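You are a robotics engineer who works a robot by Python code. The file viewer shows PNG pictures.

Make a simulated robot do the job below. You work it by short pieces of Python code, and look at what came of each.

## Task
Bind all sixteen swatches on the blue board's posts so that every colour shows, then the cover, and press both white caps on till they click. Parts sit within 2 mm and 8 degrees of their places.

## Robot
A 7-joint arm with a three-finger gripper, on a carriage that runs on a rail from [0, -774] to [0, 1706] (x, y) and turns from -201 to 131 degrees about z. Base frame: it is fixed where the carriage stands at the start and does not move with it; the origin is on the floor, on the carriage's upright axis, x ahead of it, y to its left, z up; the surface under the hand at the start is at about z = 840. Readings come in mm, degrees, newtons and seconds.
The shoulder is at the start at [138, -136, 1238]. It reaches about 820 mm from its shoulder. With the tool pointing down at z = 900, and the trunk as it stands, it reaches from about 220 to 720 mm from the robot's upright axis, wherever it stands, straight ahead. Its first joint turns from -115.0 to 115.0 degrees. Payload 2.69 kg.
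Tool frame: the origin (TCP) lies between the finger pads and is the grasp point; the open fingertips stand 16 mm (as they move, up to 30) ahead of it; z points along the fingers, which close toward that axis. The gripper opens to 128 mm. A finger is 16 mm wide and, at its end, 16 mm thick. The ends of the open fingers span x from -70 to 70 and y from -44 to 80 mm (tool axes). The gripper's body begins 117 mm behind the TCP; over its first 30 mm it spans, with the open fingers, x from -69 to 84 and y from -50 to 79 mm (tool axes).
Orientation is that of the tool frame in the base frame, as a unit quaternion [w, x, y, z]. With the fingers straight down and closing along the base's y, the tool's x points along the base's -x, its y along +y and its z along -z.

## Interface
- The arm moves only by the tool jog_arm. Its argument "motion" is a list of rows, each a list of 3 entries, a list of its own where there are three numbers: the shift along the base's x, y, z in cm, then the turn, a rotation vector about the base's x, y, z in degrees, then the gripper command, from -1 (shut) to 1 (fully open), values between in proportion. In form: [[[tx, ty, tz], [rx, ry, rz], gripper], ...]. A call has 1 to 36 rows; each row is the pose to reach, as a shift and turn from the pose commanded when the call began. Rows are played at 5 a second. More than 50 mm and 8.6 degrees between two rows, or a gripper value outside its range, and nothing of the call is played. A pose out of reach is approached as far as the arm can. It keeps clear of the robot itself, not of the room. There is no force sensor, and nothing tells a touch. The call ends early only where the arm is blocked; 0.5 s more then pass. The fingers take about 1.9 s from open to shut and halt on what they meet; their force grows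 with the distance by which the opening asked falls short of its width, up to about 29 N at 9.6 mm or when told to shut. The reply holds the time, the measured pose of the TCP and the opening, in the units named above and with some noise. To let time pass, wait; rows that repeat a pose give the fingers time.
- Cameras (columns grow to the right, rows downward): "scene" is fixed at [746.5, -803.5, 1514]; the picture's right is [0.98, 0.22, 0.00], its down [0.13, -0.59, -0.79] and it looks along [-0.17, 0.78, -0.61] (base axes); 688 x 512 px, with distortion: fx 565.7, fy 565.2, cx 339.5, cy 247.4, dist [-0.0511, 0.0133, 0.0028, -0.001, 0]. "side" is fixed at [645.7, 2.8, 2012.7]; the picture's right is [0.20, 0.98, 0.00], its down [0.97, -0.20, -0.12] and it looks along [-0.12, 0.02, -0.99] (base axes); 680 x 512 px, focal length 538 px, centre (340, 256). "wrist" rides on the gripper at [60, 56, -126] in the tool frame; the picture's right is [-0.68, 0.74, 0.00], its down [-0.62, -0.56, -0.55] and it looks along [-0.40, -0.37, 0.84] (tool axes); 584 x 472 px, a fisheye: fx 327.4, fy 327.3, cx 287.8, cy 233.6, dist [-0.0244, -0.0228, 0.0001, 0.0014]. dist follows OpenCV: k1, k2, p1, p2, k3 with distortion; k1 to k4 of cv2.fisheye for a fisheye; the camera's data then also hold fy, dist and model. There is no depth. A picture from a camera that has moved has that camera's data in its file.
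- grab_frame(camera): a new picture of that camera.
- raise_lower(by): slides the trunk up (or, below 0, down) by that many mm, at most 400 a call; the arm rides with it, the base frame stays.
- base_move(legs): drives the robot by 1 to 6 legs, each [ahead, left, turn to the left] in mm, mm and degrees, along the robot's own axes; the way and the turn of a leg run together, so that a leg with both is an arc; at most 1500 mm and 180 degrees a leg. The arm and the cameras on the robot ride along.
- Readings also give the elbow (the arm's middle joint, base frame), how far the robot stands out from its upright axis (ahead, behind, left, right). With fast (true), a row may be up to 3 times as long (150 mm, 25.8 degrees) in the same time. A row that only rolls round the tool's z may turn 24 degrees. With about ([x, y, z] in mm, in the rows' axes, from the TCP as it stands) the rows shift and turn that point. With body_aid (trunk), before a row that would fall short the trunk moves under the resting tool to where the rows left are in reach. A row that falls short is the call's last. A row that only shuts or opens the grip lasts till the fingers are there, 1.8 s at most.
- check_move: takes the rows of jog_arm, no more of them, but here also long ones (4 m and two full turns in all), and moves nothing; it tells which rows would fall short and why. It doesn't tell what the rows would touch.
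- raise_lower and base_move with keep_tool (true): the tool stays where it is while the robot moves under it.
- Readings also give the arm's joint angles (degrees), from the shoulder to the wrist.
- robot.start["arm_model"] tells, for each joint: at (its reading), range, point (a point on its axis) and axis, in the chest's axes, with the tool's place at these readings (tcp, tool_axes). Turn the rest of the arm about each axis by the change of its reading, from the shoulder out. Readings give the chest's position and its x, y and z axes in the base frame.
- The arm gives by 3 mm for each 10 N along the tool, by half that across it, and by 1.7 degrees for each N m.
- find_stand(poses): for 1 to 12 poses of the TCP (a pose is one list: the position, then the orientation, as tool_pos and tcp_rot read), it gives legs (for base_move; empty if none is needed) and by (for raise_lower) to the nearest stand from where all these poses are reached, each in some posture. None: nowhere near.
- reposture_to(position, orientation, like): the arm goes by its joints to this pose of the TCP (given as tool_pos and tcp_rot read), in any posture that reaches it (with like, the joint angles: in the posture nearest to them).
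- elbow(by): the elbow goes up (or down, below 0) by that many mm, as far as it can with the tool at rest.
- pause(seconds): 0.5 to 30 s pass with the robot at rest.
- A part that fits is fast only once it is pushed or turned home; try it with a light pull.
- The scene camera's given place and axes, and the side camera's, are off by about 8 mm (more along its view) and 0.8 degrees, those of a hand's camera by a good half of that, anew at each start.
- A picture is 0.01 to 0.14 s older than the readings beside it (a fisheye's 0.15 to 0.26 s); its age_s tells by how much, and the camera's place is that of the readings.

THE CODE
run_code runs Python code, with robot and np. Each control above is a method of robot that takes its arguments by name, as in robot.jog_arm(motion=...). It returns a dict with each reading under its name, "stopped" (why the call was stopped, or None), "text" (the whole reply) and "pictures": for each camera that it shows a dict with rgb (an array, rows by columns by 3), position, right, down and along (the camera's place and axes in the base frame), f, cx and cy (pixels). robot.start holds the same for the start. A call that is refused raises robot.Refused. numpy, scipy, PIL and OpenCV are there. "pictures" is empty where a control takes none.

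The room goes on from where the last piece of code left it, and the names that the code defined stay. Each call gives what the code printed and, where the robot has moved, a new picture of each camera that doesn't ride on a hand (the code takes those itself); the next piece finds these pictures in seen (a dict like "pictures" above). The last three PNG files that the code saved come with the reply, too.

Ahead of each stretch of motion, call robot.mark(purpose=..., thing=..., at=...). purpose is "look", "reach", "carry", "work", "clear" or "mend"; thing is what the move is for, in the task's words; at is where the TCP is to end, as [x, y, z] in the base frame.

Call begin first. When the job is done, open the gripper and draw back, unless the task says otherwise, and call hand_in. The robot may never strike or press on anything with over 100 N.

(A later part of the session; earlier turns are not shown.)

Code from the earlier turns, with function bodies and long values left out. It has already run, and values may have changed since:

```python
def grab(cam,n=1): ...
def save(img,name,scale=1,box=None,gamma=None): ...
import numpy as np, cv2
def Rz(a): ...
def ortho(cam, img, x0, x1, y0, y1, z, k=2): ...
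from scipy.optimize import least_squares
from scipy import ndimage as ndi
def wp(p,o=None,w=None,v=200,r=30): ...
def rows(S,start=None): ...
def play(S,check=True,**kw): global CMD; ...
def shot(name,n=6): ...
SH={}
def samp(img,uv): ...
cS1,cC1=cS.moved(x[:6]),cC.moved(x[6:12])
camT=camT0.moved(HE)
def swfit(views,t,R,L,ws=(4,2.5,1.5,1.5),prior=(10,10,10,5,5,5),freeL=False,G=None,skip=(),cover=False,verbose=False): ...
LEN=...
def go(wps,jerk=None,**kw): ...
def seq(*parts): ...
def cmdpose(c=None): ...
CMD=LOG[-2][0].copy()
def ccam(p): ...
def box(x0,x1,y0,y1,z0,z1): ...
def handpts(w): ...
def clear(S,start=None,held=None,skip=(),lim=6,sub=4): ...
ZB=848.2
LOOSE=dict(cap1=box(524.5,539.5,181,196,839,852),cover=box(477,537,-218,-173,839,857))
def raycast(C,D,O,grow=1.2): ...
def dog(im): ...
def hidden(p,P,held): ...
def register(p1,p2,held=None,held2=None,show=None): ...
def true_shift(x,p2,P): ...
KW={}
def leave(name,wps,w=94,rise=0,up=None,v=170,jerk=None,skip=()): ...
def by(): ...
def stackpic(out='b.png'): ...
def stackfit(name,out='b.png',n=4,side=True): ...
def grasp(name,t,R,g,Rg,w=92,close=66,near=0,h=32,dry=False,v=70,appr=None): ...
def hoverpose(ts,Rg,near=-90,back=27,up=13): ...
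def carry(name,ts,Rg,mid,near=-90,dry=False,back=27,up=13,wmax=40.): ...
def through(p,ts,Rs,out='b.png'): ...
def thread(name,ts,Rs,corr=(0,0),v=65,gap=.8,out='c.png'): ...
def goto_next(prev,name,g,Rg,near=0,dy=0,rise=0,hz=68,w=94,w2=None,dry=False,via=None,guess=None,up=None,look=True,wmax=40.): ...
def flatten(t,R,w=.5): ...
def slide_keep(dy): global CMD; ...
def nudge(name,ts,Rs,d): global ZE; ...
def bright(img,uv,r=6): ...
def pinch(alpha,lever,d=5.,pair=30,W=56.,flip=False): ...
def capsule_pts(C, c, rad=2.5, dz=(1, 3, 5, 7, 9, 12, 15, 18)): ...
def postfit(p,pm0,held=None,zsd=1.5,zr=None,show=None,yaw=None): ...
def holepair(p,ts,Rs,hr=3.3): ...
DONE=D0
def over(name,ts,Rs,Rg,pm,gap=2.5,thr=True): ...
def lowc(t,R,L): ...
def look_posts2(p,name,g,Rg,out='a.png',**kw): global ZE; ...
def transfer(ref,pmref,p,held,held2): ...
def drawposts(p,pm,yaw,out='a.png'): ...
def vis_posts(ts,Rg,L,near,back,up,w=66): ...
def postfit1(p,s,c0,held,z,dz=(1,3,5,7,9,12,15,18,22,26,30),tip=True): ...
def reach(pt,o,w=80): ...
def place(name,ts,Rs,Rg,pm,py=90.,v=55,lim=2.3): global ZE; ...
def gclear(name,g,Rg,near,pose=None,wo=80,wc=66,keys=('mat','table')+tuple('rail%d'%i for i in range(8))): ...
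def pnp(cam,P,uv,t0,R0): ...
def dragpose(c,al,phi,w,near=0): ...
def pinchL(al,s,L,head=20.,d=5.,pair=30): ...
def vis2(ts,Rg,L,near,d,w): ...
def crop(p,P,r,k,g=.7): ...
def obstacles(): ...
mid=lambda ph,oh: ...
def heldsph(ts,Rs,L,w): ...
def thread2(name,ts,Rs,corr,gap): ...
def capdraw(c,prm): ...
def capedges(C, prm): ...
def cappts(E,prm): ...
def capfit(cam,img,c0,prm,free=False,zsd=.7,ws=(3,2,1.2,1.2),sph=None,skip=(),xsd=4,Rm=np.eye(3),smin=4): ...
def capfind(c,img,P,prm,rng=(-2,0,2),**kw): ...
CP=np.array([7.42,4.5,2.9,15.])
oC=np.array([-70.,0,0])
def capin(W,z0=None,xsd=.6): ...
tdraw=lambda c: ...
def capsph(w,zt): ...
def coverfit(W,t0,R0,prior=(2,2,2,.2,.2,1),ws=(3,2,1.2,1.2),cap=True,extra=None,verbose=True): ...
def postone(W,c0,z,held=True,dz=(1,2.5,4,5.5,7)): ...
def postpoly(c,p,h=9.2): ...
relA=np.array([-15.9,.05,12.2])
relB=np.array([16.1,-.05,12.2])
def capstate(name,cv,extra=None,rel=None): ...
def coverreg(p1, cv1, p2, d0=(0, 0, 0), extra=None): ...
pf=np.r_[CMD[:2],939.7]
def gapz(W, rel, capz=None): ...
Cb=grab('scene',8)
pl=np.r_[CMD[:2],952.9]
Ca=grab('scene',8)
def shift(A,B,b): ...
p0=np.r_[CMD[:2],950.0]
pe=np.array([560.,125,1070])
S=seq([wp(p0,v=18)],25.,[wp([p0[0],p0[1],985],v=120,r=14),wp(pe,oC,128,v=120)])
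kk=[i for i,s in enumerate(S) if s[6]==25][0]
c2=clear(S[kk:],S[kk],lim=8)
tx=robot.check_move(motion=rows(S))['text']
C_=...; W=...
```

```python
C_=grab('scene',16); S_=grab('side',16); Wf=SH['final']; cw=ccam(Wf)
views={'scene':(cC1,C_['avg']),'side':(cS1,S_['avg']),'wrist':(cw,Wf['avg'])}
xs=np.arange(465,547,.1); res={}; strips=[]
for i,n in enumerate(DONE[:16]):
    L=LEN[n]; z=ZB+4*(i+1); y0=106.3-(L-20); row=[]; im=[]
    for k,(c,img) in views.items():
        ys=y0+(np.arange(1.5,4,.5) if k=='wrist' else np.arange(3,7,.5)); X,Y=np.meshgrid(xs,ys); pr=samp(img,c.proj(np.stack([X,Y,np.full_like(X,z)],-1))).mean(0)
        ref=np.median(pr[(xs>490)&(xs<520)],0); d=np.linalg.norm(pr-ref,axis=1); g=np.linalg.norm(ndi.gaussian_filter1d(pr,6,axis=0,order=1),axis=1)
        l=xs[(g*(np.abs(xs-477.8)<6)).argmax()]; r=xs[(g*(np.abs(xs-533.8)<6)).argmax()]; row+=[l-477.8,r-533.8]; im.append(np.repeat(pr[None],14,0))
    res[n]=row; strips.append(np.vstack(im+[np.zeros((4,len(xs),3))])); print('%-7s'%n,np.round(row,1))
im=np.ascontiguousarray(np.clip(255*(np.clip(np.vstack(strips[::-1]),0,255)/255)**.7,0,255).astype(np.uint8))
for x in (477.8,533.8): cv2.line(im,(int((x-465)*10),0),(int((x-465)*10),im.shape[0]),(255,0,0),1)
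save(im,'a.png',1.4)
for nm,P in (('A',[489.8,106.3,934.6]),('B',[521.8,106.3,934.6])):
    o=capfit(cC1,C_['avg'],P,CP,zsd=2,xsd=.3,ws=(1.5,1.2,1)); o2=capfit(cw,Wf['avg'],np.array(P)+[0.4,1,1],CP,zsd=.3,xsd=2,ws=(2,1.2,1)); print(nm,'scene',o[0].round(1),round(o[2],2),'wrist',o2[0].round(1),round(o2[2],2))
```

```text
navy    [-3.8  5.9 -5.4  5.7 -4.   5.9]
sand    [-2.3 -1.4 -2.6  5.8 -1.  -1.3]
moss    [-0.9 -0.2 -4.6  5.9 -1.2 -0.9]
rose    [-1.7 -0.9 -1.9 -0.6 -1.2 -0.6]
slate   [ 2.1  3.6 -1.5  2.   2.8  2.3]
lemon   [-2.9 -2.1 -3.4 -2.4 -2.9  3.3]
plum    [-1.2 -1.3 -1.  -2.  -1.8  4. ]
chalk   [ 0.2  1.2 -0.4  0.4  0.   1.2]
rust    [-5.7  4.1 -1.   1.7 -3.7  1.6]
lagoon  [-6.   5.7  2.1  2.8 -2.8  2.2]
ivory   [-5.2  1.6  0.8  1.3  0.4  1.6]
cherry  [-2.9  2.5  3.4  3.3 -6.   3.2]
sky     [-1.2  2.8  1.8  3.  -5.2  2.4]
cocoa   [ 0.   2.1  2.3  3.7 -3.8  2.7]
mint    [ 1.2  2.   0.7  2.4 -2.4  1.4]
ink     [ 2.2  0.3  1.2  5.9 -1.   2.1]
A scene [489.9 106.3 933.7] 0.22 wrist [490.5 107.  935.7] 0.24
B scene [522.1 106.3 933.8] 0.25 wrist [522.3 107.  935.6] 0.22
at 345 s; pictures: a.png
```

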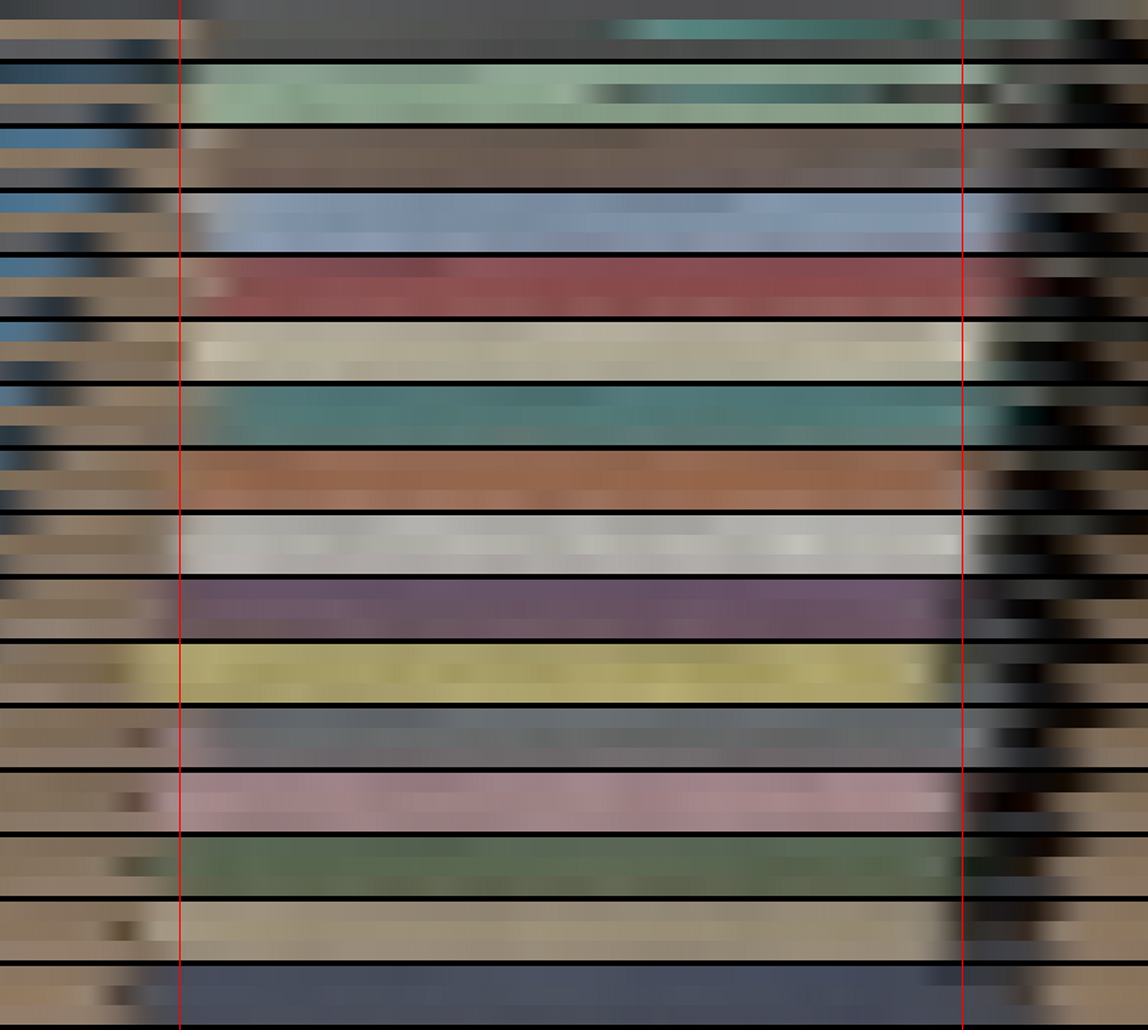

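```python
ims=[]
for n in ('navy','sand','slate','lemon','lagoon','cherry','sky','cocoa'):
    i=DONE.index(n); nx=DONE[i+1]; p=SH[nx+'_p']; c=ccam(p); z=ZB+4*(i+1)+.7
    im=ortho(c,p['avg'],470,542,84,132,z,6); ims.append(np.ascontiguousarray(np.clip(255*(np.clip(im,0,255)/255)**.7,0,255).astype(np.uint8))); cv2.putText(ims[-1],n,(5,15),0,.6,(255,0,0),2)
save(np.vstack([np.hstack(ims[:4]),np.hstack(ims[4:])]),'a.png',1.15)
# board and frame at the tail end
ims=[ortho(c,img,465,547,-125,-60,848.2,7) for c,img in views.values()]
ims=[np.ascontiguousarray(np.clip(255*(np.clip(im,0,255)/255)**.5,0,255).astype(np.uint8)) for im in ims]
for im in ims:
    for x in (473.8,477.8,533.8,537.8): cv2.line(im,(0,int((x-465)*7)),(40,int((x-465)*7)),(255,0,0),1)
save(np.hstack(ims),'b.png')
```

```text
at 345 s; pictures: a.png, b.png
```

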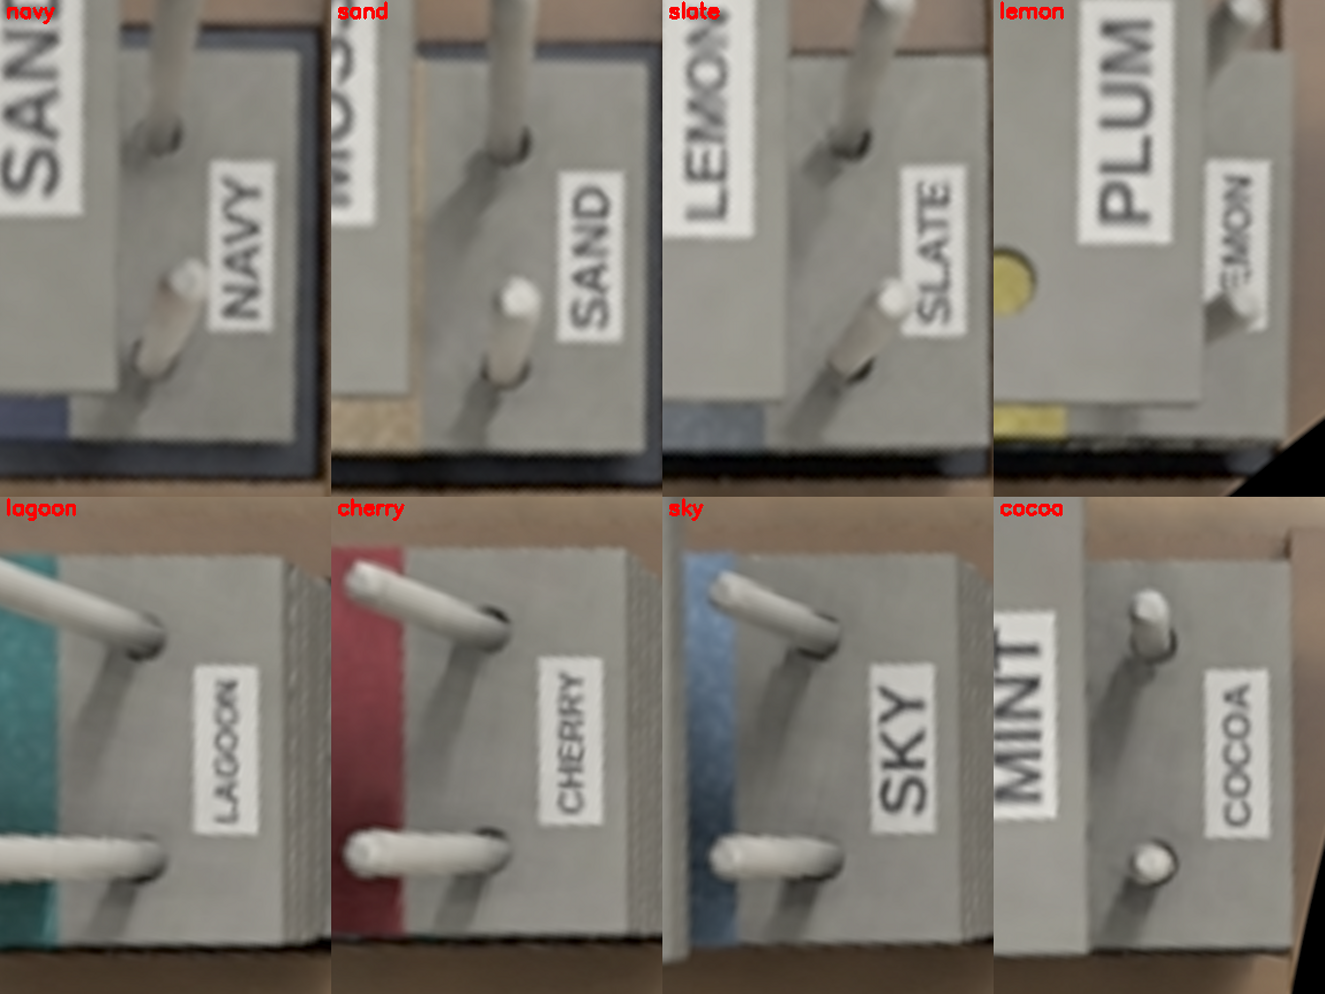

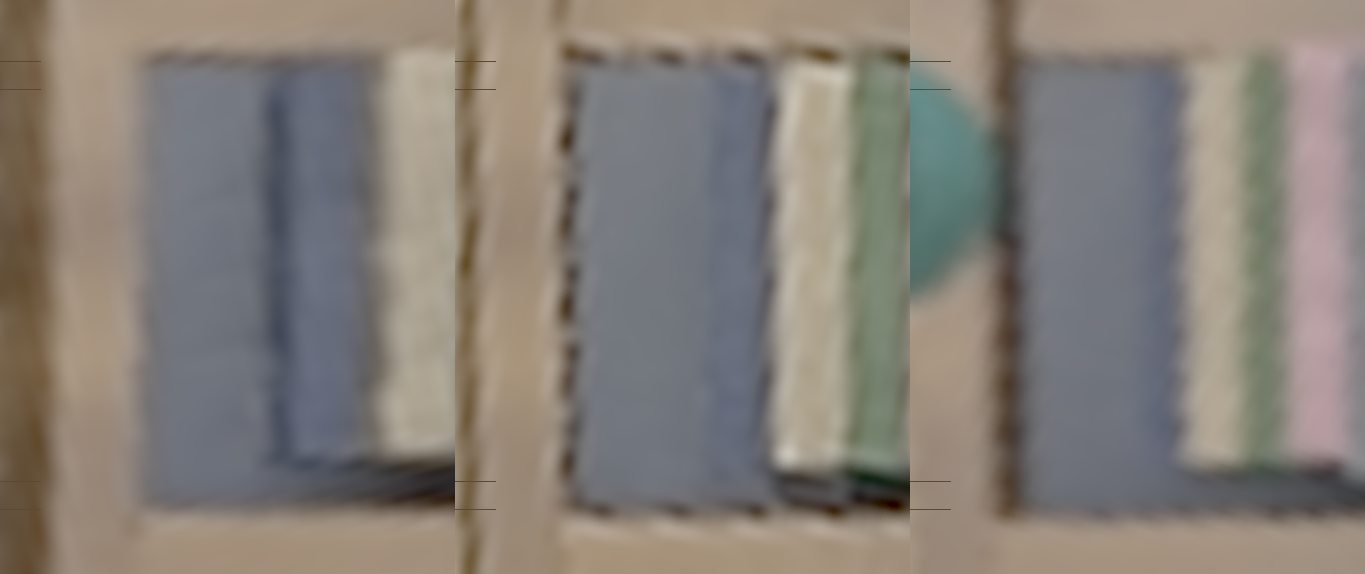

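Request:
hand_in()

```text
Handed in.
```

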